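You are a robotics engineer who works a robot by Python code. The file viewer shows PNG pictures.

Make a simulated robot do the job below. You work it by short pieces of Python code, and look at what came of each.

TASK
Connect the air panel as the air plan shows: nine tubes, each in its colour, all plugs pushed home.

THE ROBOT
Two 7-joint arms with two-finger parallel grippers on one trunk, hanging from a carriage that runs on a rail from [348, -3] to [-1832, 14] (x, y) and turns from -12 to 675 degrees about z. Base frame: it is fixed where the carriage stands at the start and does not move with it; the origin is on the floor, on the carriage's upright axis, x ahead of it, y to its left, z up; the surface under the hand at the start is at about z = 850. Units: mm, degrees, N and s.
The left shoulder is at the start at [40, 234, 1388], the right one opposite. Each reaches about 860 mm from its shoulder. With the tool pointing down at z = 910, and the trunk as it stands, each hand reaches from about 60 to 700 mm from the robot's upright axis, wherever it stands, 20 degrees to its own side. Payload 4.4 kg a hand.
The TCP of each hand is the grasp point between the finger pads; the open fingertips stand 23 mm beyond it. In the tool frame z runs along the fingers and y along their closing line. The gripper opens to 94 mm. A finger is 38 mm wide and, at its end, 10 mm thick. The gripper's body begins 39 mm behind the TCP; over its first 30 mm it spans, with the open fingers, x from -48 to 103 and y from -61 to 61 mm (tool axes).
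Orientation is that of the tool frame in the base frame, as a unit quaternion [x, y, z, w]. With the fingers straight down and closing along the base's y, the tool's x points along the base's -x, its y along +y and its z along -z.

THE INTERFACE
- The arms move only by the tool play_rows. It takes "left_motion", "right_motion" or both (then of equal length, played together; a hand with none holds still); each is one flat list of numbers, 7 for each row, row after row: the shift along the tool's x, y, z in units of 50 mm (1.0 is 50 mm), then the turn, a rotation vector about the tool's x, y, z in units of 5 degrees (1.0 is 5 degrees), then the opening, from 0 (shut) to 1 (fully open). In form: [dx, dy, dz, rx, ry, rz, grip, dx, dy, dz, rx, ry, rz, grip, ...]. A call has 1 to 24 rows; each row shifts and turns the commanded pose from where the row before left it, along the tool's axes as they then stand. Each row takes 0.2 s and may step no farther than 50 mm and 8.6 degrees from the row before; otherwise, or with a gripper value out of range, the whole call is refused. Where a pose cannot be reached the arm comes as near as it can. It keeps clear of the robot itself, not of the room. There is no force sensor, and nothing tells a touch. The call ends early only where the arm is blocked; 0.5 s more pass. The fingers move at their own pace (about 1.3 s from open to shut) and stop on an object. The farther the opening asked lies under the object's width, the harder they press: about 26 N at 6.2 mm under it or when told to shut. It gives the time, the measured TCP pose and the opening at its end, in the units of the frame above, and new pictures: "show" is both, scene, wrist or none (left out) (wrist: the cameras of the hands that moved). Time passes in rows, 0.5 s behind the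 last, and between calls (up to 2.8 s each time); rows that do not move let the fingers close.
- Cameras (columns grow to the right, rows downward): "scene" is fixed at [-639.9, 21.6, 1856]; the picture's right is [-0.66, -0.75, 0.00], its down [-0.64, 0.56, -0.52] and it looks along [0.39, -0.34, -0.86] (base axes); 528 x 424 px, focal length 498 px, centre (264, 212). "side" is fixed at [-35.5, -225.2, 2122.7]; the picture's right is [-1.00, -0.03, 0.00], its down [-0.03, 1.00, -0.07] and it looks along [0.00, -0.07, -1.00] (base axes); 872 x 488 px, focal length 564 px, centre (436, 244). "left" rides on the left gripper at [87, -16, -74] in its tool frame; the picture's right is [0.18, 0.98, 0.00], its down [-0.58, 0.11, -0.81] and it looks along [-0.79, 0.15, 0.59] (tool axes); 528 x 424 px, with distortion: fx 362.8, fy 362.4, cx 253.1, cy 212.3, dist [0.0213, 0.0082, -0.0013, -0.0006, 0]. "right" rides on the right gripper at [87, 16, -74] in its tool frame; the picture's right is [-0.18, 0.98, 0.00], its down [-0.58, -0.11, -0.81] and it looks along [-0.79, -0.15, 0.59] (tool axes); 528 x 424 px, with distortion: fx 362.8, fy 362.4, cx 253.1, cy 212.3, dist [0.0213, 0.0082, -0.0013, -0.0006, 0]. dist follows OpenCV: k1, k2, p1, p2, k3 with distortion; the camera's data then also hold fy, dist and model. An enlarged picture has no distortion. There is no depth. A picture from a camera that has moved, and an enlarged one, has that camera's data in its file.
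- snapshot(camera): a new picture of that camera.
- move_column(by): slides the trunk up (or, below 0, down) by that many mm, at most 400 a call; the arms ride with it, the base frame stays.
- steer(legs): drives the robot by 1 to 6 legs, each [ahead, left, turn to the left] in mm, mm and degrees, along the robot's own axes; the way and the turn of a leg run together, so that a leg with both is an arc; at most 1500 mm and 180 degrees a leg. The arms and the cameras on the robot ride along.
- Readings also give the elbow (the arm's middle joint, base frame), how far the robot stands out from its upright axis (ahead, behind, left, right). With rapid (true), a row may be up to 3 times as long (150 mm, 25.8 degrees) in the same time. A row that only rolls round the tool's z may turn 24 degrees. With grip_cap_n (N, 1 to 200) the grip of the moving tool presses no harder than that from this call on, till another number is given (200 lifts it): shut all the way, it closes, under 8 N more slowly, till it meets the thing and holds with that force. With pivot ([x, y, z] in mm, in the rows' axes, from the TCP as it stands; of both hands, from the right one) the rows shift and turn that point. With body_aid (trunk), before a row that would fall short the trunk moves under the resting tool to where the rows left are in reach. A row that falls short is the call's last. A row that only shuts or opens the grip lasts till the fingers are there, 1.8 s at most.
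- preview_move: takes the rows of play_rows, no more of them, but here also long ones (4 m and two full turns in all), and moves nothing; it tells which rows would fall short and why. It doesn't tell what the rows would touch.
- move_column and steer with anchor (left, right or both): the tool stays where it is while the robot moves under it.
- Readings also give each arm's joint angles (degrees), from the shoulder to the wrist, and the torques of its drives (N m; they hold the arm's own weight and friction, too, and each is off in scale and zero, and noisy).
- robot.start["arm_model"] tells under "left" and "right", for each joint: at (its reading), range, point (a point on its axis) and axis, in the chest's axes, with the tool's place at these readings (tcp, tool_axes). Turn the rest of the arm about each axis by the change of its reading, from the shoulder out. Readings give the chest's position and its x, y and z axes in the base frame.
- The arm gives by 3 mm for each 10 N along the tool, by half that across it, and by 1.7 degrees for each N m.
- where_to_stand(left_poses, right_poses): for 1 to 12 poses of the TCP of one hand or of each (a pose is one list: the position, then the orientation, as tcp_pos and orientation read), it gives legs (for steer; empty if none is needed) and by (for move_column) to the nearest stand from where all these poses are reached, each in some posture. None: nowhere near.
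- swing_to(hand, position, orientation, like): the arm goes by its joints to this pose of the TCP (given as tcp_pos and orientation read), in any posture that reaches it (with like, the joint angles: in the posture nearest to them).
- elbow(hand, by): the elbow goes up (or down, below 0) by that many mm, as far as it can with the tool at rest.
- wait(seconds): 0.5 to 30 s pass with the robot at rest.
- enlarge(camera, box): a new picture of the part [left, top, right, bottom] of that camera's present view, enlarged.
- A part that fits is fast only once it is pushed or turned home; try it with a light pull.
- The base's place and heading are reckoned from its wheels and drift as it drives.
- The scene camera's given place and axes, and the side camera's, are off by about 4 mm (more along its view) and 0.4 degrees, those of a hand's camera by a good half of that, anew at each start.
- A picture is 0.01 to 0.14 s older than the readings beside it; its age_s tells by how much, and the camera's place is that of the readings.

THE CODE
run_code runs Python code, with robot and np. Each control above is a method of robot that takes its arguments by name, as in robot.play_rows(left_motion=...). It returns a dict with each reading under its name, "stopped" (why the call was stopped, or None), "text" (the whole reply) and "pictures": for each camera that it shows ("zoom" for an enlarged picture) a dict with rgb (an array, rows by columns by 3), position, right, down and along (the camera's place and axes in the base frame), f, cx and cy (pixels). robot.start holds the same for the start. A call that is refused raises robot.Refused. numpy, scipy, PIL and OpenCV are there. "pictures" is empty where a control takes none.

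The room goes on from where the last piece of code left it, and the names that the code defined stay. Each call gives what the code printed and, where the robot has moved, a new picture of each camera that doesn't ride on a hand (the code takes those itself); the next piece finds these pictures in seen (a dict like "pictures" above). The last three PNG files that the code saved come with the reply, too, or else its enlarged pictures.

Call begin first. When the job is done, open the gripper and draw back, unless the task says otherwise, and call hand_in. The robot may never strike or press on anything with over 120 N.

Request:
begin()

```text
The code runs in /workdir/runs/start0.
clock: 0.0
left_tcp_pos: [481.4, -29.1, 1224.1]
left_orientation: [0.0, 1.0, 0.0, 0.001]
left_finger_gap: 94.1
left_joint angles: [67.5, 7.9, -62.2, 96.5, 68.4, -115.2, 78.1]
left_joint torques: [19.92, -2.33, 9.03, 3.06, 0.01, -0.01, 0.05]
left_elbow: [390.5, 257.1, 1257.8]
right_tcp_pos: [328.3, -399.3, 1160.9]
right_orientation: [0.0, 1.0, 0.0, 0.0]
right_finger_gap: 94.1
right_joint angles: [15.0, 85.7, -25.5, 133.1, -100.2, 85.3, -135.0]
right_joint torques: [5.46, 17.95, 4.86, 1.61, 0.1, 0.1, 0.02]
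right_elbow: [77.7, -606.0, 1355.4]
trunk travel left (down, up): [-525.0, 245.0]
robot x, y, heading: [-0.1, 1.3, 0.0]
stands out: [530.0, 94.0, 327.0, 681.0]
chest position: [-0.2, -0.6, 1387.9]
chest axes: [[1.0, 0.0, 0.0], [0.0, 1.0, 0.0], [0.0, 0.0, 1.0]]
at 0 s; pictures: scene, side
```

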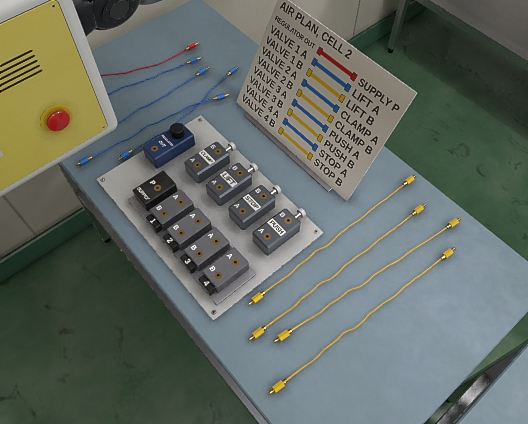

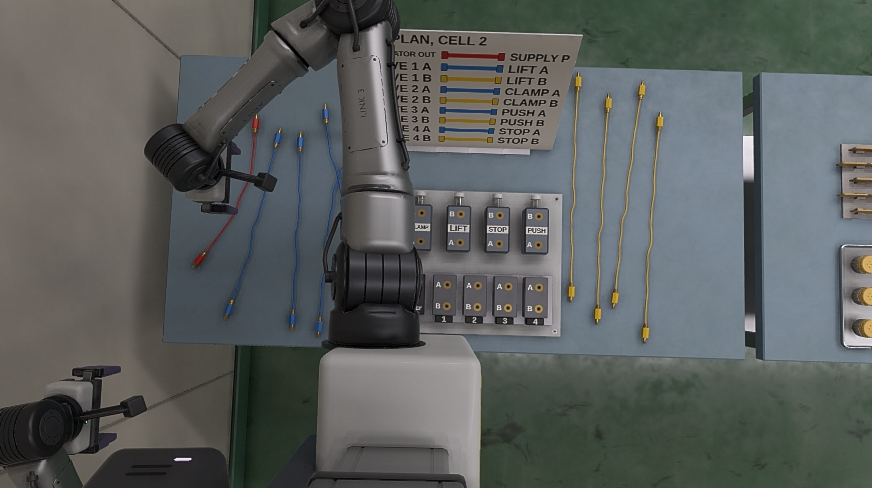

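```python
import json
print({k:v for k,v in robot.start.items() if k not in('pictures','text')})
print(robot.start['text'])
from PIL import Image
def save(r,name,key='zoom'):
    Image.fromarray(r['pictures'][key]['rgb']).save(name)
r=robot.enlarge(camera='scene',box=[230,0,430,200]); save(r,'a.png'); print({k:v for k,v in r['pictures']['zoom'].items() if k!='rgb'}, r['pictures']['zoom']['rgb'].shape)
r=robot.enlarge(camera='scene',box=[100,110,330,330]); save(r,'b.png')
r=robot.enlarge(camera='side',box=[400,180,580,340]); save(r,'c.png')
```

```text
{'stopped': None, 'clock': 0.0, 'left_tcp_pos': [481.4, -29.1, 1224.1], 'left_orientation': [0.0, 1.0, 0.0, 0.001], 'left_finger_gap': 94.1, 'left_joint angles': [67.5, 7.9, -62.2, 96.5, 68.4, -115.2, 78.1], 'left_joint torques': [19.92, -2.33, 9.03, 3.06, 0.01, -0.01, 0.05], 'left_elbow': [390.5, 257.1, 1257.8], 'right_tcp_pos': [328.3, -399.3, 1160.9], 'right_orientation': [0.0, 1.0, 0.0, 0.0], 'right_finger_gap': 94.1, 'right_joint angles': [15.0, 85.7, -25.5, 133.1, -100.2, 85.3, -135.0], 'right_joint torques': [5.46, 17.95, 4.86, 1.61, 0.1, 0.1, 0.02], 'right_elbow': [77.7, -606.0, 1355.4], 'trunk travel left (down, up)': [-525.0, 245.0], 'robot x, y, heading': [-0.1, 1.3, 0.0], 'stands out': [530.0, 94.0, 327.0, 681.0], 'chest position': [-0.2, -0.6, 1387.9], 'chest axes': [[1.0, 0.0, 0.0], [0.0, 1.0, 0.0], [0.0, 0.0, 1.0]], 'arm_model': {'left': {'at': [67.47, 7.94, -62.15, 96.5, 68.37, -115.16, 78.13], 'range': [[-66.0, 170.0], [-23.0, 147.0], [-147.0, 147.0], [2.0, 144.0], [-164.0, 164.0], [-115.0, 115.0], [-172.0, 172.0]], 'point': [[40.0, 161.4, 0.0], [40.0, 234.3, 0.0], [142.8, 249.9, -42.6], [391.7, 258.7, -130.1], [440.6, 167.6, -96.2], [481.8, -28.4, -2.1], [481.8, -28.4, -57.1]], 'axis': [[0.0, -1.0, 0.0],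 [0.3832, 0.0, 0.9237], [-0.9148, -0.1381, 0.3795], [-0.2792, -0.4627, -0.8414], [-0.1862, 0.8857, -0.4252], [-0.9786, -0.2058, -0.0001], [-0.0001, 0.0, 1.0]], 'slides': [False, False, False, False, False, False, False], 'tcp': [481.8, -28.4, -164.1], 'tool_axes': [[-1.0, -0.0001, -0.0001], [-0.0001, 1.0, 0.0], [0.0001, 0.0, -1.0]]}, 'right': {'at': [15.03, 85.68, -25.51, 133.06, -100.2, 85.29, -135.03], 'range': [[-66.0, 170.0], [-23.0, 147.0], [-147.0, 147.0], [2.0, 144.0], [-164.0, 164.0], [-115.0, 115.0], [-172.0, 172.0]], 'point': [[40.0, -161.4, 0.0], [40.0, -234.4, 0.0], [42.2, -346.4, -8.2], [78.1, -606.8, -32.9], [172.9, -555.5, -47.0], [328.9, -399.6, -65.3], [328.9, -399.6, -120.3]], 'axis': [[0.0, -1.0, 0.0], [-0.9658, 0.0, -0.2592], [0.0195, -0.9972, -0.0728], [0.1827, -0.068, 0.9808], [0.7049, 0.7045, -0.0825], [-0.7069, 0.7073, 0.0002], [-0.0005, -0.0002, -1.0]], 'slides': [False, False, False, False, False, False, False], 'tcp': [328.9, -399.6, -227.3], 'tool_axes': [[-1.0, -0.0002, 0.0005], [-0.0002, 1.0, -0.0002], [-0.0005, -0.0002, -1.0]]}}}
clock: 0.0
left_tcp_pos: [481.4, -29.1, 1224.1]
left_orientation: [0.0, 1.0, 0.0, 0.001]
left_finger_gap: 94.1
left_joint angles: [67.5, 7.9, -62.2, 96.5, 68.4, -115.2, 78.1]
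left_joint torques: [19.92, -2.33, 9.03, 3.06, 0.01, -0.01, 0.05]
left_elbow: [390.5, 257.1, 1257.8]
right_tcp_pos: [328.3, -399.3, 1160.9]
right_orientation: [0.0, 1.0, 0.0, 0.0]
right_finger_gap: 94.1
right_joint angles: [15.0, 85.7, -25.5, 133.1, -100.2, 85.3, -135.0]
right_joint torques: [5.46, 17.95, 4.86, 1.61, 0.1, 0.1, 0.02]
right_elbow: [77.7, -606.0, 1355.4]
trunk travel left (down, up): [-525.0, 245.0]
robot x, y, heading: [-0.1, 1.3, 0.0]
stands out: [530.0, 94.0, 327.0, 681.0]
chest position: [-0.2, -0.6, 1387.9]
chest axes: [[1.0, 0.0, 0.0], [0.0, 1.0, 0.0], [0.0, 0.0, 1.0]]
{'position': array([-639.9,   21.6, 1856. ]), 'right': array([-0.6584, -0.7526,  0.    ]), 'down': array([-0.6448,  0.5641, -0.5157]), 'along': array([ 0.3881, -0.3396, -0.8568]), 'f': 1055.1, 'cx': 124.1, 'cy': 449.4, 'age_s': 0.066} (424, 528, 3)
at 0 s; pictures: a.png, b.png, c.png
```

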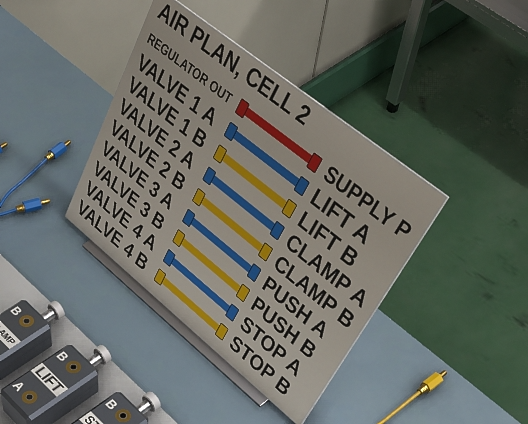

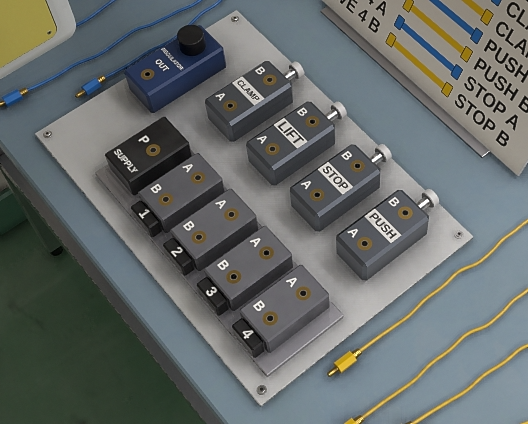

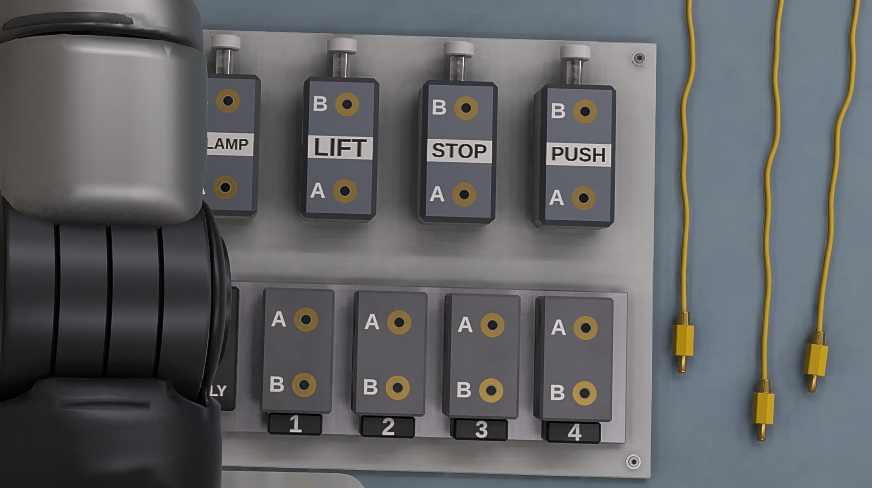

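```python
r=robot.snapshot(camera='left'); a=r['pictures']['left']['rgb']
print({k:v for k,v in r['pictures']['left'].items() if k!='rgb'})
r=robot.snapshot(camera='right'); b=r['pictures']['right']['rgb']
Image.fromarray(np.hstack([a,b])).save('a.png')
r=robot.enlarge(camera='side',box=[0,350,180,470]); save(r,'b.png')
r=robot.enlarge(camera='side',box=[140,90,400,350]); save(r,'c.png')
```

```text
{'position': array([ 394.4,  -44.4, 1297.7]), 'right': array([-0.184 ,  0.9829, -0.002 ]), 'down': array([0.5818, 0.1106, 0.8058]), 'along': array([ 0.7923,  0.1471, -0.5922]), 'f': 362.8, 'cx': 253.1, 'cy': 212.3, 'fy': 362.4, 'dist': array([ 0.0213,  0.0082, -0.0013, -0.0006,  0.    ]), 'model': 'radial', 'age_s': 0.024}
at 0 s; pictures: a.png, b.png, c.png
```

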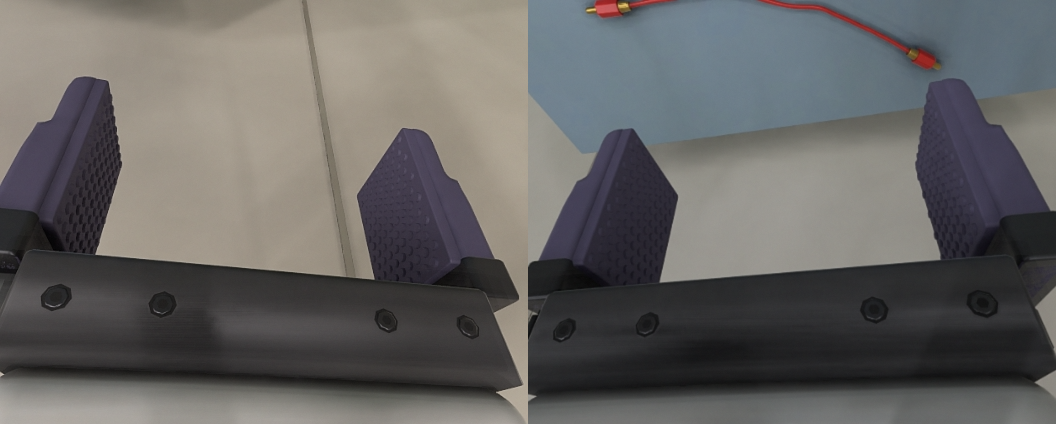

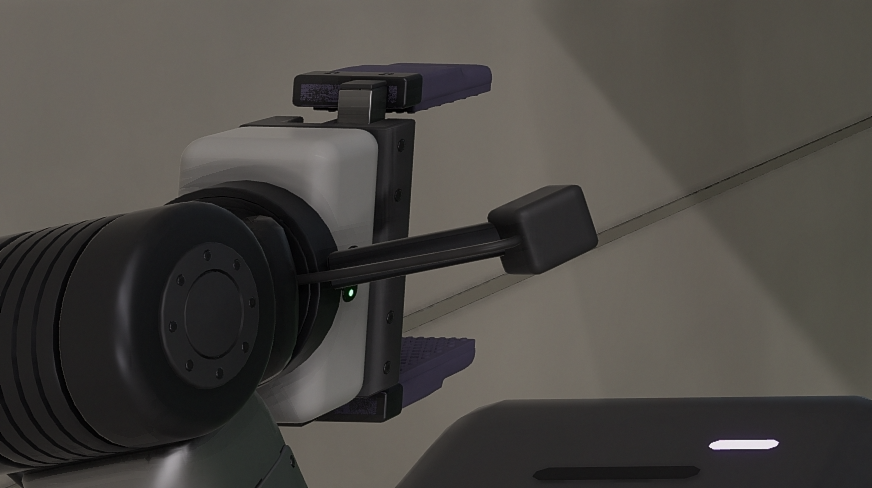

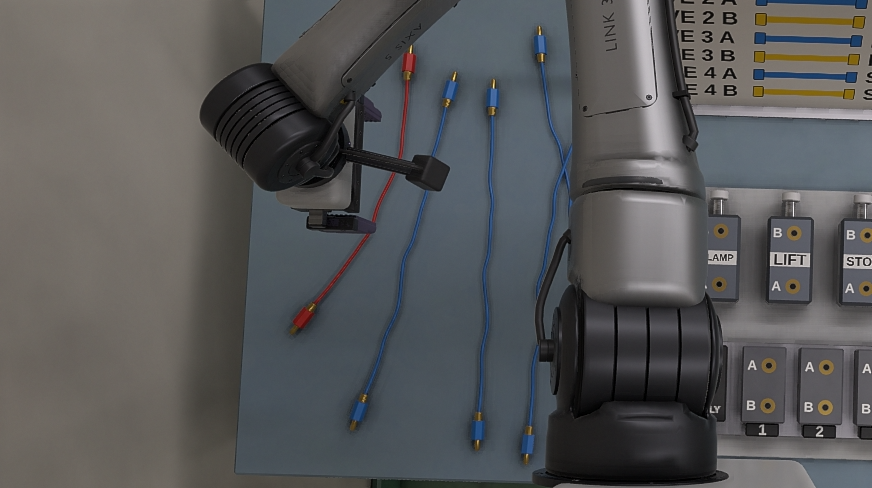

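```python
import time
r=robot.enlarge(camera='right',box=[40,0,150,50]); save(r,'a.png')
r=robot.enlarge(camera='side',box=[550,270,660,350]); save(r,'b.png'); print({k:v for k,v in r['pictures']['zoom'].items() if k!='rgb'})
r=robot.enlarge(camera='side',box=[210,270,340,350]); save(r,'c.png')
```

```text
{'position': array([ -35.5, -225.2, 2122.7]), 'right': array([-0.9996, -0.027 ,  0.    ]), 'down': array([-0.0269,  0.9972, -0.0704]), 'along': array([ 0.0019, -0.0703, -0.9975]), 'f': 3440.2, 'cx': -594.9, 'cy': -158.6, 'age_s': 0.094}
at 0 s; pictures: a.png, b.png, c.png
```

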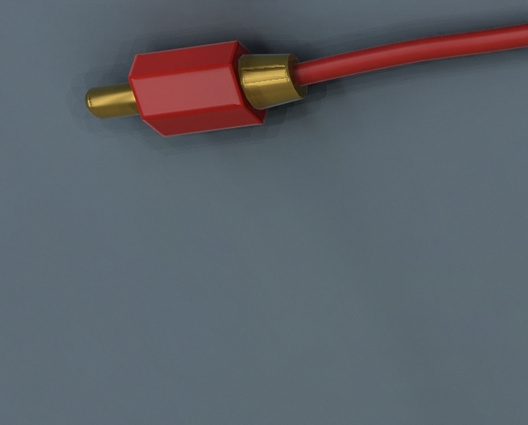

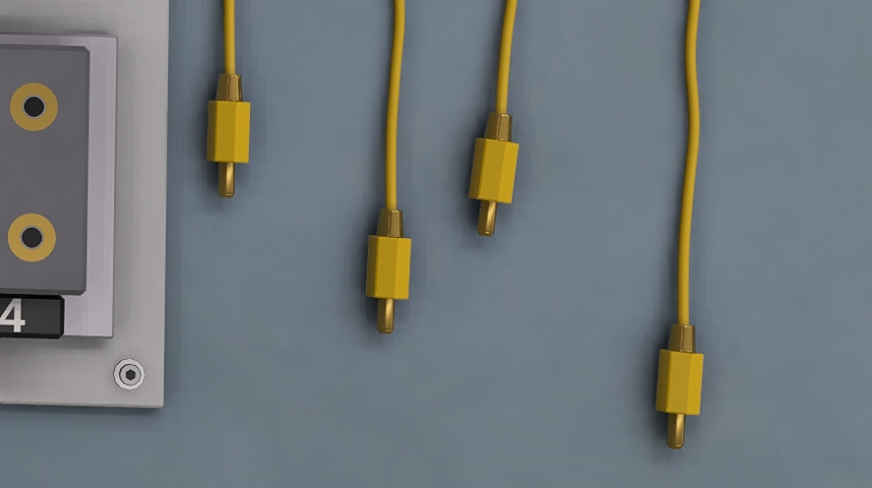

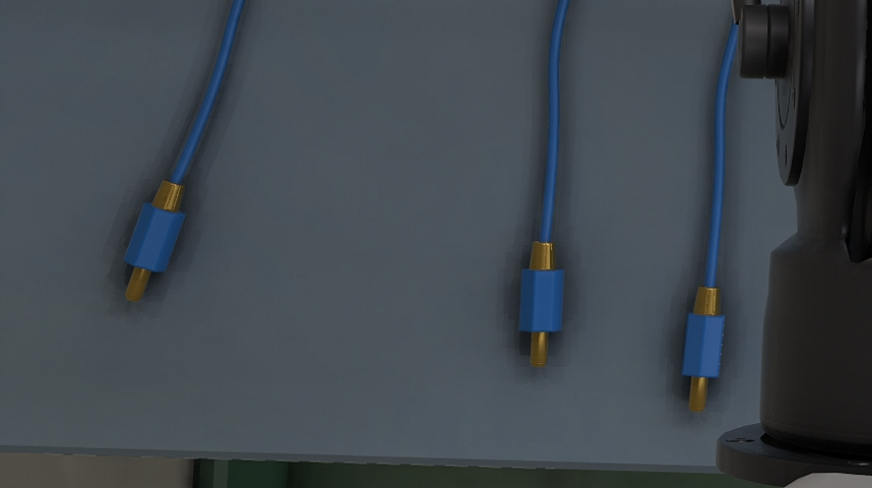

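```python
lib = r'''
import numpy as np, cv2, time
from PIL import Image, ImageDraw
from scipy.spatial.transform import Rotation as Rot
from scipy.optimize import least_squares
np.set_printoptions(precision=2,suppress=True,linewidth=160)
def upd(r):
    for k,v in r.items():
        if k not in('pictures','text','stopped'): S[k]=v
    return r
def pose(h):
    return np.array(S[h+'_tcp_pos'],float), Rot.from_quat(S[h+'_orientation']).as_matrix()
def unit(v):
    v=np.array(v,float); return v/np.linalg.norm(v)
def Rz(d): return Rot.from_euler('z',d,degrees=True).as_matrix()
def Ry(d): return Rot.from_euler('y',d,degrees=True).as_matrix()
def Rx(d): return Rot.from_euler('x',d,degrees=True).as_matrix()
R0=np.diag([-1.,1,-1])
def TR(yaw,tilt=0):
    """tool down; tool x (camera side) has horizontal heading yaw; tilt>0: fingers lean toward camera side (camera rises)"""
    return Rz(yaw-180)@R0@Ry(tilt)
def quat(R): return Rot.from_matrix(R).as_quat().tolist()
def ang(R): return np.degrees(np.linalg.norm(Rot.from_matrix(R).as_rotvec()))
def mkrows(p0,Ra,p1,Rb,g,smm=30,sdeg=6,piv=None,n=None):
    rv=Rot.from_matrix(Ra.T@Rb).as_rotvec()
    piv=np.zeros(3) if piv is None else np.array(piv,float)
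    a=p0+Ra@piv; b=p1+Rb@piv
    if n is None: n=int(max(1,np.ceil((np.linalg.norm(b-a)+np.linalg.norm(rv)*np.linalg.norm(piv))/smm),np.ceil(np.degrees(np.linalg.norm(rv))/sdeg)))
    rows=[];pp=p0;RR=Ra
    for i in range(1,n+1):
        Rn=Ra@Rot.from_rotvec(rv*i/n).as_matrix(); pn=a+(b-a)*i/n-Rn@piv
        rows.append(list(RR.T@(pn-pp)/50)+list(np.degrees(Rot.from_matrix(RR.T@Rn).as_rotvec())/5)+[g])
        pp=pn;RR=Rn
    return rows
def play(h,rows,**kw):
    r=None
    for i in range(0,len(rows),24):
        r=upd(robot.play_rows(**{h+'_motion':[float(x) for row in rows[i:i+24] for x in row]},**kw))
        if r['stopped']:
            print('STOPPED',r['stopped']); break
    return r
def path(h,wps,smm=30,sdeg=6,piv=None,**kw):
    p,R=pose(h); rows=[]
    for p1,R1 in wps:
        p1=p if p1 is None else np.array(p1,float); R1=R if R1 is None else R1
        rows+=mkrows(p,R,p1,R1,G[h],smm,sdeg,piv); p,R=p1,R1
    r=play(h,rows,**kw)
    pm,Rm=pose(h)
    e=np.linalg.norm(pm-p); ea=ang(Rm.T@R)
    if e>2.5 or ea>1.5: print('off target',h,pm-p,round(ea,1))
    return r
def go(h,p=None,R=None,**kw): return path(h,[(p,R)],**kw)
def rel(h,d,**kw): return go(h,pose(h)[0]+np.array(d,float),None,**kw)
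def grip(h,mm,**kw):
    G[h]=float(np.clip(mm/94.,0,1)); play(h,[[0]*6+[G[h]]],**kw); return S[h+'_finger_gap']
def snap(c):
    r=robot.snapshot(camera=c); return r['pictures'][c]
def zoom(c,box):
    r=robot.enlarge(camera=c,box=[int(round(b)) for b in box]); return r['pictures']['zoom']
def sv(name,*ps,cols=None):
    ims=[p['rgb'] if isinstance(p,dict) else p for p in ps]
    H=max(i.shape[0] for i in ims);W=max(i.shape[1] for i in ims)
    cols=cols or min(len(ims),2); nr=-(-len(ims)//cols)
    o=np.zeros((H*nr,W*cols,3),np.uint8)
    for k,i in enumerate(ims): o[k//cols*H:k//cols*H+i.shape[0],k%cols*W:k%cols*W+i.shape[1]]=i
    Image.fromarray(o).save(name)
def Kd(c):
    return np.array([[c['f'],0,c['cx']],[0,c.get('fy',c['f']),c['cy']],[0,0,1.]]),np.array(c.get('dist',np.zeros(5)),float)
def CR(c): return np.array([c['right'],c['down'],c['along']],float).T
def ray(c,uv):
    K,d=Kd(c); n=cv2.undistortPoints(np.array([[uv]],float),K,d)[0,0]
    return np.array(c['position'],float),unit(CR(c)@[n[0],n[1],1])
def proj(c,P):
    K,d=Kd(c); Q=(np.atleast_2d(np.array(P,float))-c['position'])@np.linalg.inv(CR(c)).T
    o=cv2.projectPoints(Q,np.zeros(3),np.zeros(3),K,d)[0][:,0]
    return o[0] if np.ndim(P)==1 else o
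def onz(c,uv,z):
    o,d=ray(c,uv); return o+d*(z-o[2])/d[2]
def tri(*obs):
    A=np.zeros((3,3));b=np.zeros(3);L=[]
    for c,uv in obs:
        o,d=ray(c,uv);M=np.eye(3)-np.outer(d,d);A+=M;b+=M@o;L.append((M,o))
    P=np.linalg.solve(A,b); return P,np.array([np.linalg.norm(M@(P-o)) for M,o in L])
AM=robot.start['arm_model']
def fk(h,q,pts=False):
    m=AM[h];R=np.eye(3);t=np.zeros(3);P=[];Ax=[]
    for i in range(7):
        ax=unit(m['axis'][i]);pt=np.array(m['point'][i])
        P.append(R@pt+t);Ax.append(R@ax)
        Ri=Rot.from_rotvec(ax*np.radians(q[i]-m['at'][i])).as_matrix()
        t=t+R@(pt-Ri@pt);R=R@Ri
    p=R@np.array(m['tcp'])+t;Rt=R@np.array(m['tool_axes']).T
    return (p,Rt,np.array(P),np.array(Ax)) if pts else (p,Rt)
def st(h=None):
    for k in ([h] if h else ['left','right']):
        p,R=pose(k); print(k,p,'x',R[:,0],'z',R[:,2],'gap',S[k+'_finger_gap'],'q',S[k+'_joint angles'],'elb',S[k+'_elbow'])
    if not h: print('base',S['robot x, y, heading'],'chest',S['chest position'],'out',S['stands out'],'t',S['clock'])
'''
open('lib1.py','w').write(lib)
S={};G={'left':1.0,'right':1.0}
exec(lib); upd(robot.start)
sc=snap('scene'); sd=snap('side')
print('board top right',tri((sc,(417,92)),(sd,(583,35))))
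print('board bot right',tri((sc,(346,198)),(sd,(554,150))))
print('4B',tri((sc,(217,276)),(sd,(538,309))))
print('panel corner',tri((sc,(214,320)),(sd,(560,337))))
p,R=pose('left')
go('left',[350,150,1250],TR(-90,-10),sdeg=8)
st()
a=snap('left')
go('left',None,TR(-90,-35),sdeg=8); b=snap('left')
sv('a.png',a,b); st()
```

```text
board top right (array([-294.55, -690.33, 1115.86]), array([2.09, 2.09]))
board bot right (array([-292.97, -533.29,  877.08]), array([2.35, 2.35]))
4B (array([-258.02, -179.21,  898.89]), array([2.6, 2.6]))
panel corner (array([-315.27, -119.36,  861.34]), array([4.8, 4.8]))
left [ 351.9  150.2 1250.4] x [-0.   -0.98 -0.17] z [-0.    0.17 -0.98] gap 94.1 q [141.1, 17.7, -143.2, 134.3, 114.1, -48.9, 171.5] elb [287.8, 331.3, 1656.0]
right [ 328.3 -399.4 1161. ] x [-1.  0.  0.] z [ 0.  0. -1.] gap 94.1 q [16.0, 85.8, -26.5, 133.1, -100.1, 85.2, -135.0] elb [79.8, -607.1, 1355.9]
base [-0.1, 1.3, 0.0] chest [-0.2, -0.6, 1387.5] out [413.0, 94.0, 407.0, 681.0] t 3.7
left [ 351.4  150.1 1250. ] x [ 0.   -0.82 -0.57] z [ 0.    0.57 -0.82] gap 94.1 q [142.7, -2.3, -146.0, 129.4, 121.9, -59.3, 172.4] elb [287.9, 201.6, 1672.4]
right [ 328.3 -399.2 1160.9] x [-1.  0.  0.] z [ 0.  0. -1.] gap 94.1 q [16.0, 85.8, -26.5, 133.1, -100.1, 85.2, -135.0] elb [79.8, -607.1, 1355.9]
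base [-0.1, 1.3, 0.0] chest [-0.2, -0.5, 1387.5] out [412.0, 94.0, 300.0, 680.0] t 5.0
at 5 s; pictures: scene, side, a.png
```

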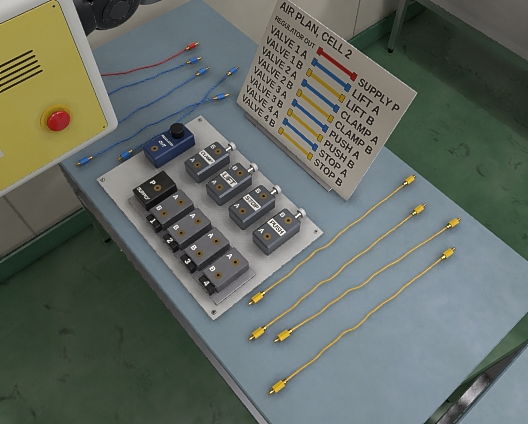

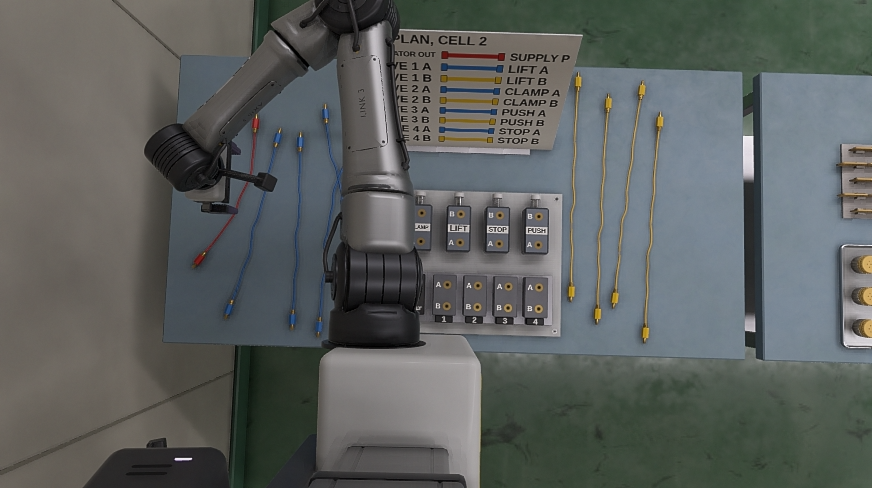

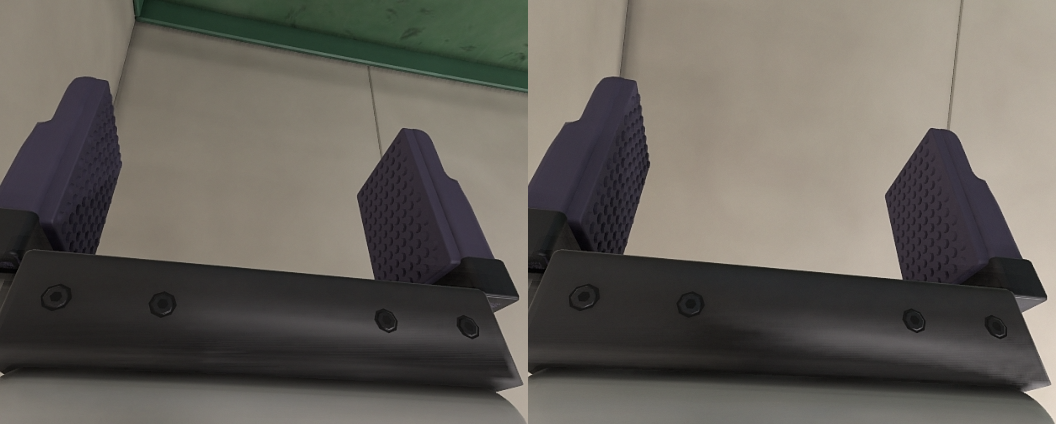

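```python
print(onz(a,(370,48),0),onz(a,(500,70),0),onz(a,(150,8),0))
print(onz(sd,(250,400),0),onz(sd,(268,20),0))
for h in ['left','right']:
    p,R=fk(h,S[h+'_joint angles']); print(p+S['chest position'],pose(h)[0],ang(R.T@pose(h)[1]))
    print(fk(h,[0,0,0,0,0,0,0],True))
```

```text
[-266.56 1012.09    0.  ] [-869.39 1008.49    0.  ] [ 627.91 1019.64    0.  ]
[641.02 222.36   0.  ] [  643.95 -1228.62     0.  ]
[ 351.35  149.87 1249.89] [ 351.4  150.1 1250. ] 0.17803615166375808
(array([  40.04,  234.29, -861.99]), array([[-1., -0.,  0.],
       [-0.,  1., -0.],
       [-0., -0., -1.]]), array([[  40.  ,  161.4 ,    0.  ],
       [  40.  ,  234.3 ,    0.  ],
       [  40.04,  234.38, -112.37],
       [  71.3 ,  234.31, -374.49],
       [  40.01,  234.33, -478.7 ],
       [  40.04,  234.31, -699.99],
       [  40.05,  234.3 , -754.99]]), array([[ 0., -1.,  0.],
       [ 1.,  0., -0.],
       [ 0.,  0.,  1.],
       [ 0., -1.,  0.],
       [-0.,  0.,  1.],
       [ 0., -1.,  0.],
       [-0.,  0.,  1.]]))
[ 328.59 -399.86 1160.54] [ 328.3 -399.2 1160.9] 0.07179611906974329
(array([  40.03, -234.36, -861.91]), array([[-1.,  0., -0.],
       [ 0.,  1.,  0.],
       [ 0.,  0., -1.]]), array([[  40.  , -161.4 ,    0.  ],
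       [  40.  , -234.4 ,    0.  ],
       [  39.99, -234.37, -112.32],
       [  71.26, -234.41, -374.48],
       [  40.01, -234.41, -478.61],
       [  40.01, -234.39, -699.91],
       [  39.98, -234.38, -754.91]]), array([[ 0., -1.,  0.],
       [-1.,  0.,  0.],
       [-0.,  0., -1.],
       [ 0., -1., -0.],
       [-0.,  0., -1.],
       [-0., -1., -0.],
       [-0.,  0., -1.]]))
at 5 s; pictures: none, as the robot has not moved
```

```python
r=upd(robot.swing_to(hand='left',position=[328,399,1200],orientation=quat(TR(180)),like=[15,85.7,-25.5,133,-100,85,-135])); print(r['stopped'])
r=upd(robot.move_column(by=100)); print(r['stopped'])
r=upd(robot.steer(legs=[[-300,0,0]])); print(r['stopped'])
st()
r=upd(robot.steer(legs=[[0,0,90]])); print(r['stopped'])
st()
```

```text
None
None
None
left [  19.   404.  1298.9] x [-1.   -0.01 -0.  ] z [ 0.  0. -1.] gap 94.1 q [28.6, 88.2, -31.3, 134.5, -93.2, 89.2, -134.8] elb [-230.7, 610.8, 1470.8]
right [  30.5 -392.8 1259.7] x [-1.   -0.01 -0.  ] z [ 0.  0. -1.] gap 94.1 q [16.3, 86.2, -25.5, 133.3, -99.0, 85.9, -135.0] elb [-219.2, -601.7, 1449.2]
base [-300.5, 2.5, 0.6] chest [-304.3, 2.2, 1479.7] out [383.0, 94.0, 680.0, 680.0] t 16.0
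None
left [-699.1  334.4 1300.4] x [-0.01 -1.   -0.  ] z [ 0.  0. -1.] gap 94.1 q [28.6, 88.3, -31.3, 134.5, -93.2, 89.1, -134.8] elb [-912.3, 83.9, 1467.9]
right [  99.2  326.8 1260.3] x [-0.01 -1.   -0.  ] z [ 0.  0. -1.] gap 94.1 q [16.3, 86.2, -25.5, 133.3, -99.0, 85.9, -135.0] elb [304.8, 76.9, 1450.3]
base [-305.0, 4.3, 89.6] chest [-304.4, 2.1, 1479.7] out [383.0, 94.0, 680.0, 681.0] t 20.2
at 20 s; pictures: scene, side
```

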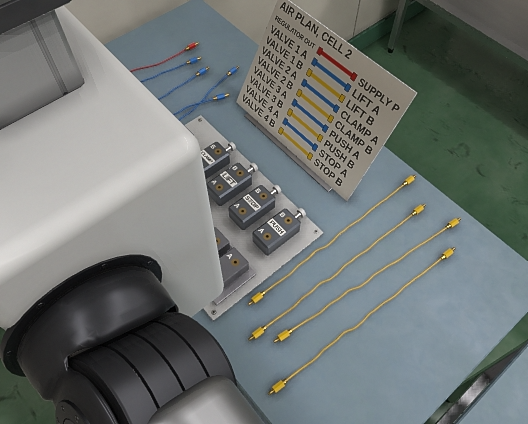

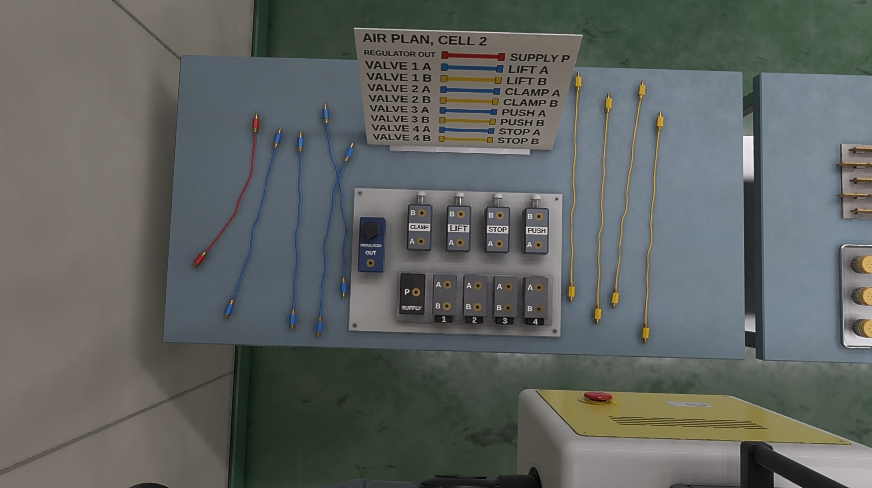

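```python
sd0=snap('side')
zp=zoom('side',[340,180,580,345]); sv('a.png',zp)
zb=zoom('side',[170,90,400,345]); sv('b.png',zb)
zq=zoom('side',[350,25,590,160]); sv('c.png',zq)
```

```text
at 20 s; pictures: a.png, b.png, c.png
```

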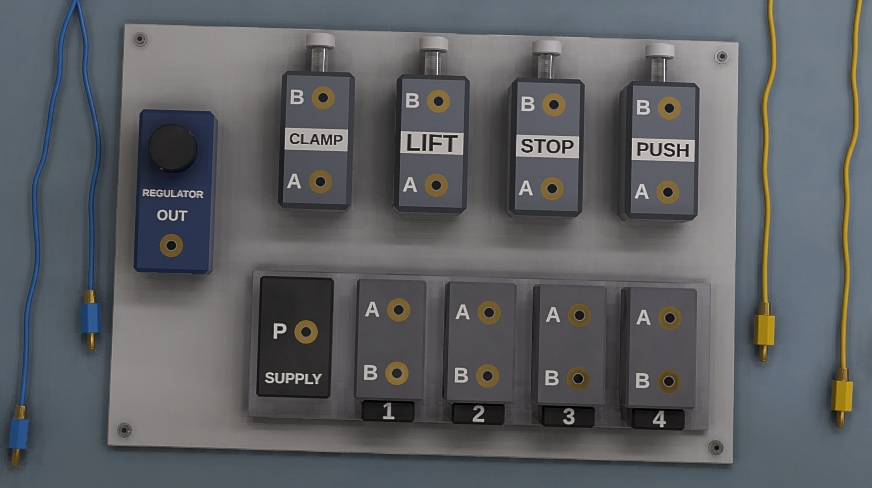

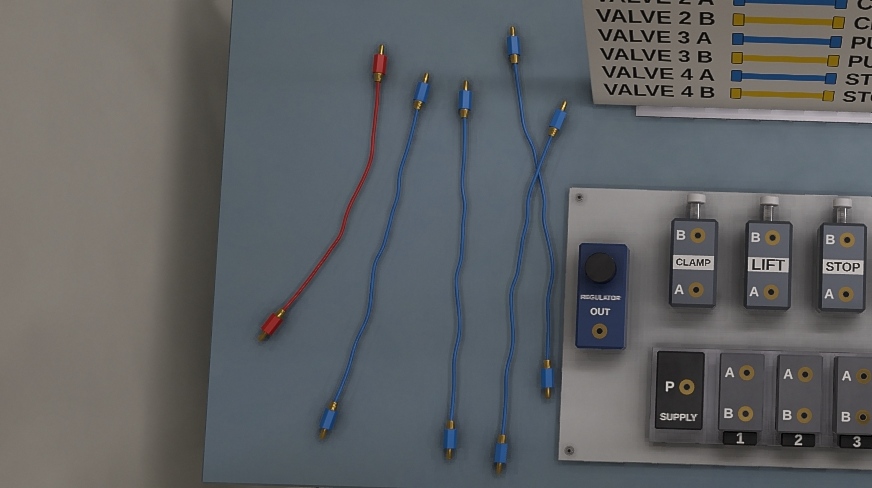

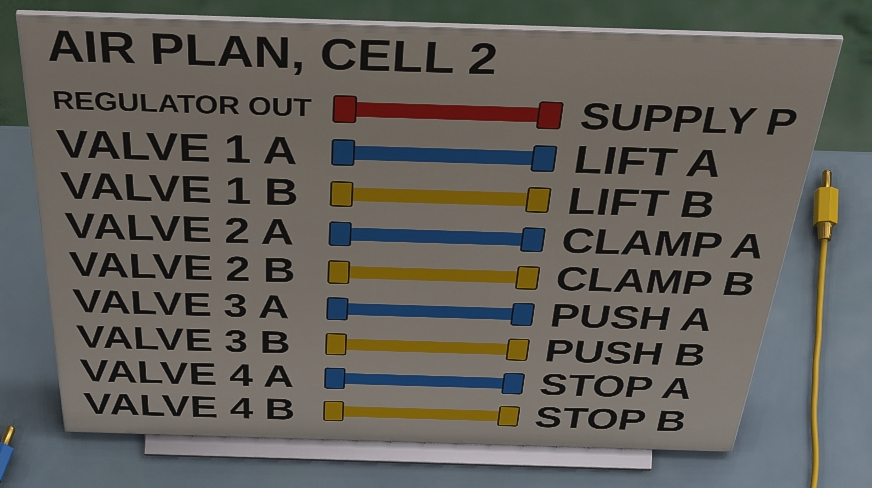

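```python
PX={'REG':(171,245),'P':(306,332),'1A':(398,310),'1B':(397,373),'2A':(489,313),'2B':(487,376),'3A':(579,315),'3B':(578,378),'4A':(670,318),'4B':(669,381),
'CLAMPA':(320,181),'CLAMPB':(323,97),'LIFTA':(436,185),'LIFTB':(438,101),'STOPA':(552,188),'STOPB':(554,104),'PUSHA':(668,192),'PUSHB':(670,108)}
P0={k:onz(zp,v,899) for k,v in PX.items()}
for k in P0: print(k,P0[k])
r=upd(robot.steer(legs=[[0,0,90],[0,0,90]])); print(r['stopped'])
st()
```

```text
REG [ 108.02 -266.64  899.  ]
P [   7.13 -205.73  899.  ]
1A [ -59.69 -223.58  899.  ]
1B [ -60.14 -177.72  899.  ]
2A [-126.3  -223.19  899.  ]
2B [-125.84 -177.31  899.  ]
3A [-192.15 -223.51  899.  ]
3B [-192.24 -177.66  899.  ]
4A [-258.73 -223.12  899.  ]
4B [-258.65 -177.27  899.  ]
CLAMPA [   0.09 -316.67  899.  ]
CLAMPB [  -0.33 -378.9   899.  ]
LIFTA [ -85.29 -316.02  899.  ]
LIFTB [ -85.28 -378.22  899.  ]
STOPA [-170.63 -316.11  899.  ]
STOPB [-170.92 -378.31  899.  ]
PUSHA [-255.96 -315.47  899.  ]
PUSHB [-256.55 -377.65  899.  ]
None
left [ 106.2 -311.7 1299.9] x [-0.03  1.   -0.  ] z [ 0. -0. -1.] gap 94.1 q [28.6, 88.3, -31.3, 134.5, -93.2, 89.1, -134.9] elb [305.8, -59.5, 1470.4]
right [-693.3 -338.4 1261. ] x [-0.03  1.    0.  ] z [-0.  0. -1.] gap 94.1 q [16.3, 86.2, -25.5, 133.3, -99.0, 85.9, -135.0] elb [-905.3, -96.6, 1450.3]
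base [-305.0, 2.3, -88.3] chest [-304.5, 2.1, 1479.7] out [383.0, 94.0, 680.0, 681.0] t 28.2
at 28 s; pictures: scene, side
```

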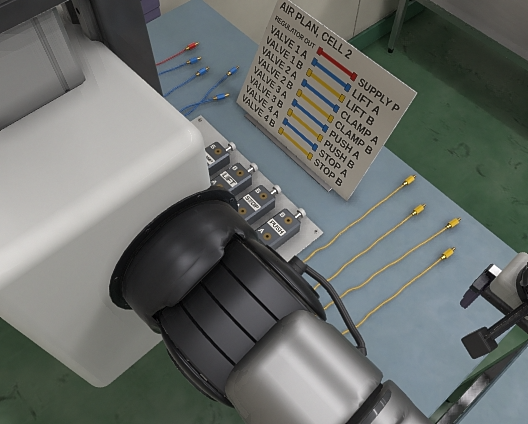

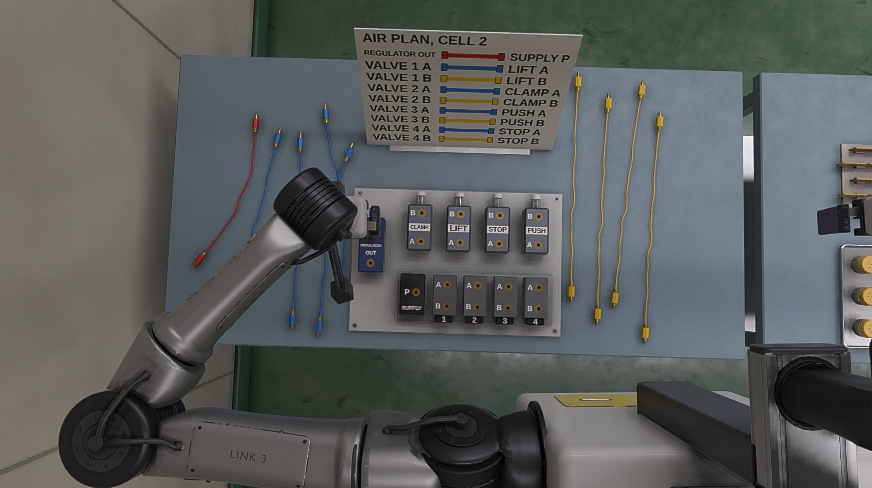

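```python
lib2 = r'''
RNG=np.array(AM['left']['range'])
_M={}
for _h in ['left','right']:
    _p,_R,_P,_A=fk(_h,[0]*7,True); _M[_h]=(_p,_R,_P,_A)
def _rod(a,t):
    c,s=np.cos(t),np.sin(t);x,y,z=a;C=1-c
    return np.array([[c+x*x*C,x*y*C-z*s,x*z*C+y*s],[y*x*C+z*s,c+y*y*C,y*z*C-x*s],[z*x*C-y*s,z*y*C+x*s,c+z*z*C]])
def ffk(h,q):
    p0,Rr,P0_,A0=_M[h];R=np.eye(3);t=np.zeros(3);P=np.zeros((7,3));A=np.zeros((7,3));q=np.radians(q)
    for i in range(7):
        P[i]=R@P0_[i]+t;A[i]=R@A0[i];Ri=_rod(A0[i],q[i]);t=t+R@(P0_[i]-Ri@P0_[i]);R=R@Ri
    return R@p0+t,R@Rr,P,A
def chest():
    return np.array(S['chest position'],float),np.array(S['chest axes'],float).T
def rv(R):
    v=np.array([R[2,1]-R[1,2],R[0,2]-R[2,0],R[1,0]-R[0,1]])/2;s=np.linalg.norm(v);c=(np.trace(R)-1)/2
    return v if s<1e-9 else v/s*np.arctan2(s,c)
def margin(q): return np.min(np.minimum(q-RNG[:,0],RNG[:,1]-q))
def ik(h,p,R,q0,ch=None,it=60,cen=True):
    c,Rc=ch or chest(); p=Rc.T@(np.array(p,float)-c);R=Rc.T@R;q=np.array(q0,float)
    for k in range(it):
        pp,RR,P,A=ffk(h,q);e=np.r_[(p-pp)/300,rv(R@RR.T)]
        J=np.vstack([np.cross(A,pp-P).T/300,A.T])
        Ji=J.T@np.linalg.inv(J@J.T+1e-3*np.eye(6));dq=np.degrees(Ji@e)
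        if cen and k<it-8:
            g=np.exp(-(q-RNG[:,0])/15)-np.exp(-(RNG[:,1]-q)/15)
            dq+=(np.eye(7)-Ji@J)@g*25
        m=np.abs(dq).max()
        if m>20:dq*=20/m
        q=np.clip(q+dq,RNG[:,0],RNG[:,1])
        if m<0.01:break
    pp,RR,P,A=ffk(h,q)
    return q,np.linalg.norm(p-pp)+3*np.degrees(np.linalg.norm(rv(R@RR.T)))
def iks(h,p,R,ch=None,n=20,seed=0):
    rs=np.random.RandomState(seed);out=[]
    for i in range(n):
        q,e=ik(h,p,R,RNG[:,0]+(0.15+0.7*rs.rand(7))*(RNG[:,1]-RNG[:,0]),ch)
        if e<2 and not any(np.abs(q-o).max()<25 for o in out): out.append(q)
    return sorted(out,key=lambda q:-margin(q))
def elb(h,q,ch=None):
    c,Rc=ch or chest(); return c+Rc@ffk(h,q)[2][3]
def swing(h,p,R,like=None):
    kw={} if like is None else {'like':[float(x) for x in like]}
    r=upd(robot.swing_to(hand=h,position=[float(x) for x in p],orientation=quat(R),**kw))
    if r['stopped']: print('STOPPED',r['stopped'])
    return r
def Q(h): return np.array(S[h+'_joint angles'])
'''
open('lib2.py','w').write(lib2); exec(lib2)
Rt=np.array([[0,1,0],[0,0,-1],[-1,0,0.]]).T
print(np.linalg.det(Rt))
for Rt in [np.array([[0,1,0],[0,0,-1],[-1,0,0.]]).T,np.array([[0,-1,0],[0,0,1],[-1,0,0.]]).T]:
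    print(np.linalg.det(Rt))
    for q in iks('left',[-80,-400,1300],Rt): print(q.round(),margin(q).round(),elb('left',q))
```

```text
1.0
1.0
[  9.  38.  -6. 114. 125. -73.  24.] 30.0 [ 162.31 -101.88 1192.35]
[  79.   69. -108.  113.    7.   48.  147.] 25.0 [ 275.08 -175.75 1439.13]
[   9.   30.    1.  114.  -61.   81. -150.] 22.0 [ 119.56 -105.3  1163.45]
[  99.   64. -134.  113. -158.  -51.  -46.] 6.0 [ 264.   -204.19 1488.15]
1.0
[ 68.  70. -95. 113.   1.  48. -27.] 31.0 [ 276.32 -165.46 1419.02]
[ 27.  63. -42. 114. -26.  52.  -2.] 30.0 [ 258.47 -125.57 1321.96]
[ 11.  46. -14. 114. -48.  65.  18.] 30.0 [ 198.47 -103.5  1226.13]
[   9.   28.    2.  114.  118.  -83. -149.] 23.0 [ 110.07 -106.66 1158.3 ]
[ 100.   64. -135.  113. -158.  -51.  133.] 6.0 [ 263.16 -205.66 1490.47]
[-64. 132.  17. 114.  44.  62. -67.] 2.0 [ 212.92 -263.01 1566.71]
[ 36.  67. -55. 113. 162. -50. 171.] 1.0 [ 268.02 -136.05 1351.52]
at 28 s; pictures: none, as the robot has not moved
```

```python
Rt=np.array([[0,-1,0],[0,0,1],[-1,0,0.]]).T
swing('left',[-80,-400,1300],Rt,[27,63,-42,114,-26,52,-2])
print(grip('left',14)); st('left')
sd=snap('side'); p,R=pose('left'); uv=proj(sd,p+R@[20,0,-60]); print(uv)
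z=zoom('side',[uv[0]-110,uv[1]-70,uv[0]+110,uv[1]+70])
im=z['rgb'].copy()
for x in range(-60,121,20):
    for zz in range(-180,41,20):
        u=proj(z,p+R@[x,0,zz]); cv2.circle(im,(int(u[0]),int(u[1])),3 if (x,zz)==(0,0) else 1,(255,0,0),-1)
sv('a.png',im)
uv=proj(sd,p+R@[0,0,-15]);z2=zoom('side',[uv[0]-60,uv[1]-40,uv[0]+60,uv[1]+40]); sv('b.png',z2)
sv('c.png',snap('left'))
```

```text
13.7
left [ -80.3 -400.7 1299.9] x [ 0. -1. -0.] z [-1.  0. -0.] gap 13.7 q [26.6, 62.9, -42.4, 113.4, -25.9, 52.3, -1.7] elb [257.5, -125.3, 1324.6]
[429.3 151.1]
at 33 s; pictures: scene, side, a.png, b.png, c.png
```

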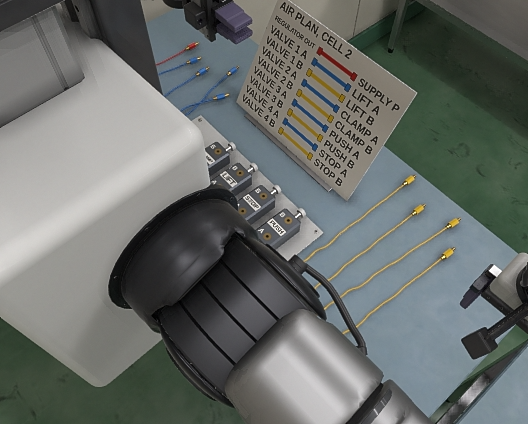

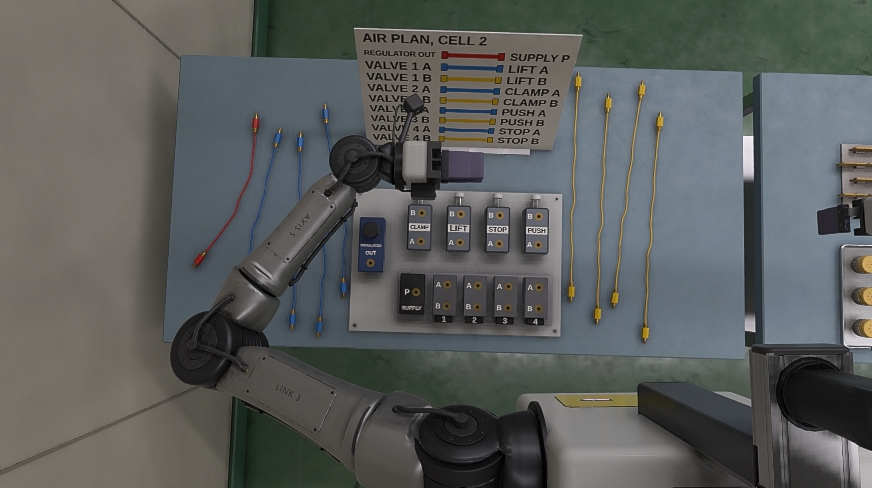

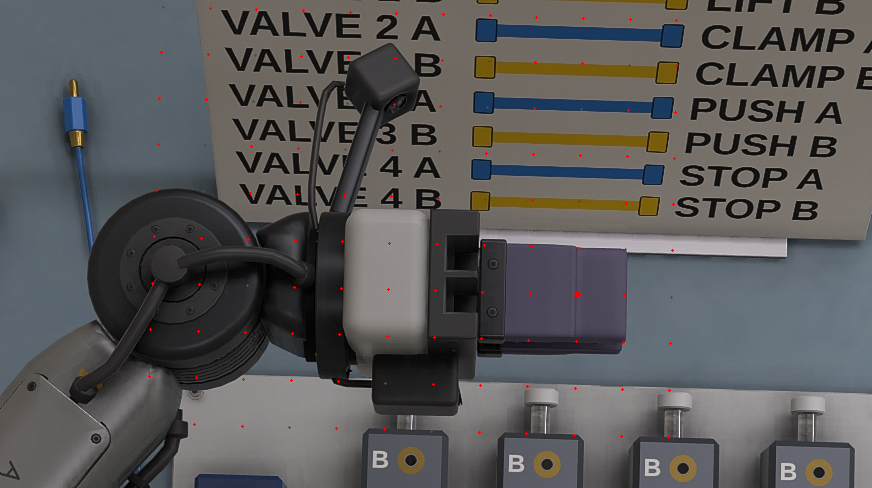

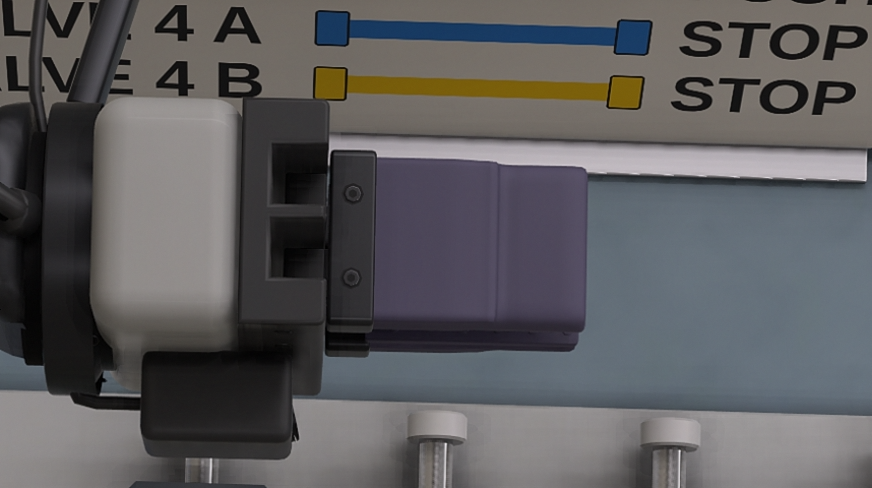

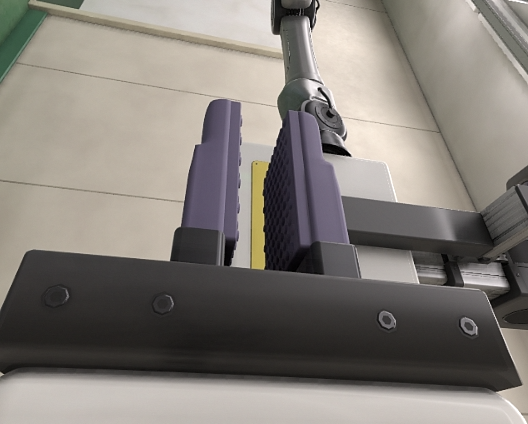

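```python
grip('left',94)
r=upd(robot.steer(legs=[[0,205,-1.5]])); print(r['stopped']); st()
def CH(x,z,hd=-90): return np.array([x,0,z]),Rz(hd)
def show(h,p,R,ch,n=14):
    o=iks(h,p,R,ch,n=n)
    print(' ',h,np.round(p),'ch',ch[0])
    for q in o[:4]: print('     ',q.round(),margin(q).round(),elb(h,q,ch).round())
for h in ['left','right']:
    print('near pick'); show(h,[0,-170,880],TR(90,61),CH(0,1350))
    print('far pick'); show(h,[0,-620,880],TR(-90,61),CH(0,1350))
    print('valve ins'); show(h,[0,-190,930],TR(90,-29),CH(0,1350))
    print('cyl ins'); show(h,[0,-370,930],TR(-90,-29),CH(0,1350))
```

```text
None
left [ 123.4 -406.2 1299.5] x [-0.02 -1.   -0.  ] z [-1.    0.02  0.  ] gap 94.1 q [26.6, 62.9, -42.4, 113.4, -25.9, 52.3, -1.7] elb [468.1, -139.1, 1321.8]
right [-486.7 -331.8 1260.7] x [-0.01  1.    0.  ] z [-0.  0. -1.] gap 94.1 q [16.1, 86.1, -25.7, 133.3, -99.3, 85.7, -135.0] elb [-698.5, -81.8, 1453.8]
base [-92.1, 0.1, -89.6] chest [-90.6, 1.6, 1481.5] out [527.0, 94.0, 641.0, 680.0] t 36.5
near pick
  left [   0 -170  880] ch [   0    0 1350]
      [  49.   14. -109.   92.  -71.   76. -107.] 37.0 [ 296. -311. 1097.]
      [  44.   15. -103.   92.  105.  -81.   74.] 34.0 [ 303. -293. 1081.]
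far pick
  left [   0 -620  880] ch [   0    0 1350]
      [ 40.   6. -73.  62. -24. -53. -93.] 29.0 [ 242. -286. 1066.]
      [ 26.  -3. -43.  62. 142.  43.  66.] 20.0 [ 195. -225. 1025.]
valve ins
  left [   0 -190  930] ch [   0    0 1350]
      [-10.  13. -67. 127. -31. -98.  59.] 17.0 [289.  13. 982.]
      [  64.   -5. -135.  127. -152.  101.  -31.] 12.0 [ 181. -366. 1170.]
cyl ins
  left [   0 -370  930] ch [   0    0 1350]
      [  67.   14. -105.   88.  -84.   76.   73.] 37.0 [ 294. -377. 1195.]
      [  65.   14. -102.   88.   94.  -79. -107.] 36.0 [ 297. -372. 1185.]
near pick
  right [   0 -170  880] ch [   0    0 1350]
      [  49.   14. -109.   92.  -71.   76. -107.] 37.0 [-296. -311. 1097.]
      [  44.   15. -103.   92.  105.  -81.   74.] 34.0 [-303. -293. 1081.]
far pick
  right [   0 -620  880] ch [   0    0 1350]
      [ 40.   6. -73.  62. -24. -53. -93.] 29.0 [-242. -286. 1066.]
      [ 26.  -3. -43.  62. 142.  43.  66.] 20.0 [-195. -225. 1025.]
valve ins
  right [   0 -190  930] ch [   0    0 1350]
      [-10.  13. -67. 127. -31. -98.  59.] 17.0 [-289.   13.  982.]
      [  64.   -5. -135.  127. -152.  101.  -31.] 12.0 [-181. -366. 1170.]
cyl ins
  right [   0 -370  930] ch [   0    0 1350]
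      [  67.   14. -105.   88.  -84.   76.   73.] 37.0 [-294. -377. 1195.]
      [  65.   14. -102.   88.   94.  -79. -107.] 36.0 [-297. -372. 1185.]
at 36 s; pictures: scene, side
```

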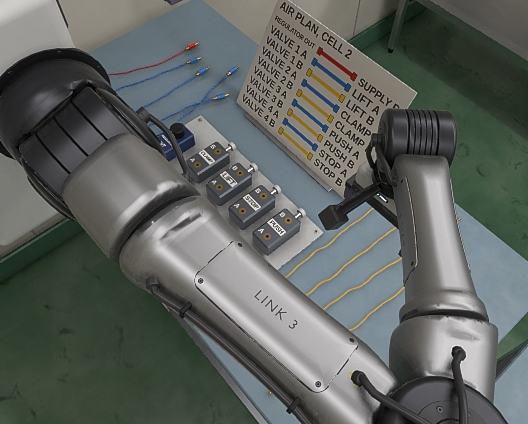

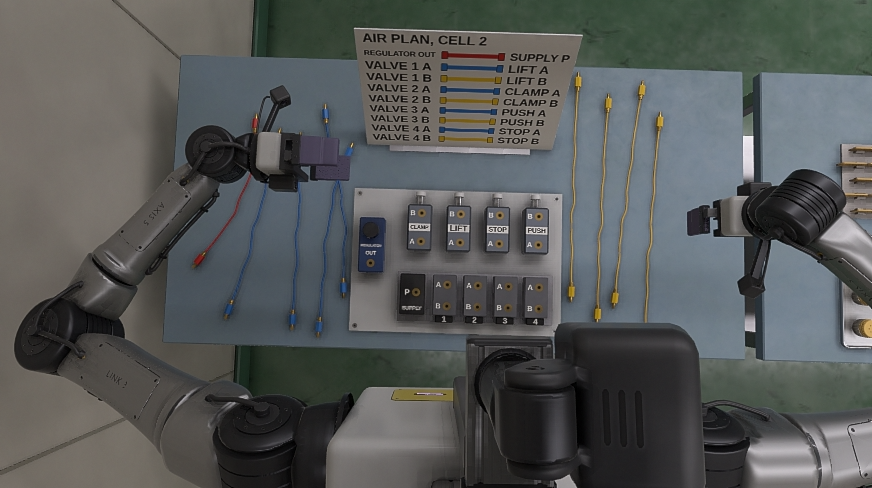

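```python
CAM={'left':np.array([87,-16,-74.]),'right':np.array([87,16,-74.])}
CDIR={'left':unit([-0.79,0.15,0.59]),'right':unit([-0.79,-0.15,0.59])}
def lookpose(h,T,dist,R,up=12):
    d=unit(Ry(up)@CDIR[h])
    return np.array(T,float)-R@(CAM[h]+d*dist)
R=TR(-90,40); p=lookpose('left',[-20,-290,899],330,R); print(p)
o=iks('left',p,R)
for q in o: print(q.round(),margin(q).round(),elb('left',q))
R=TR(90,0); p=lookpose('left',[-20,-290,899],330,R); print(p)
o=iks('left',p,R)
for q in o: print(q.round(),margin(q).round(),elb('left',q))
```

```text
[  13.63 -278.02 1112.56]
[  -3.   27.  -57.  138.  -22.  -93. -124.] 6.0 [ 291.93  -34.76 1136.06]
[-20.  12. -38. 139. 153.  82.  33.] 5.0 [ 200.8    70.16 1125.55]
[-38. -23. -17. 139. -24. -63. 172.] 0.0 [ -12.46  149.46 1194.64]
[ -53.63 -161.91 1070.3 ]
[  57.   15. -119.  132. -138.   88.  -54.] 12.0 [ 219.97 -337.   1269.76]
[  50.   19. -112.  132.   39.  -93.  120.] 12.0 [ 239.72 -306.2  1238.53]
[ -30.   -7.  -37.  132.  -25. -110.   22.] 5.0 [  75.07  127.25 1150.18]
at 36 s; pictures: none, as the robot has not moved
```

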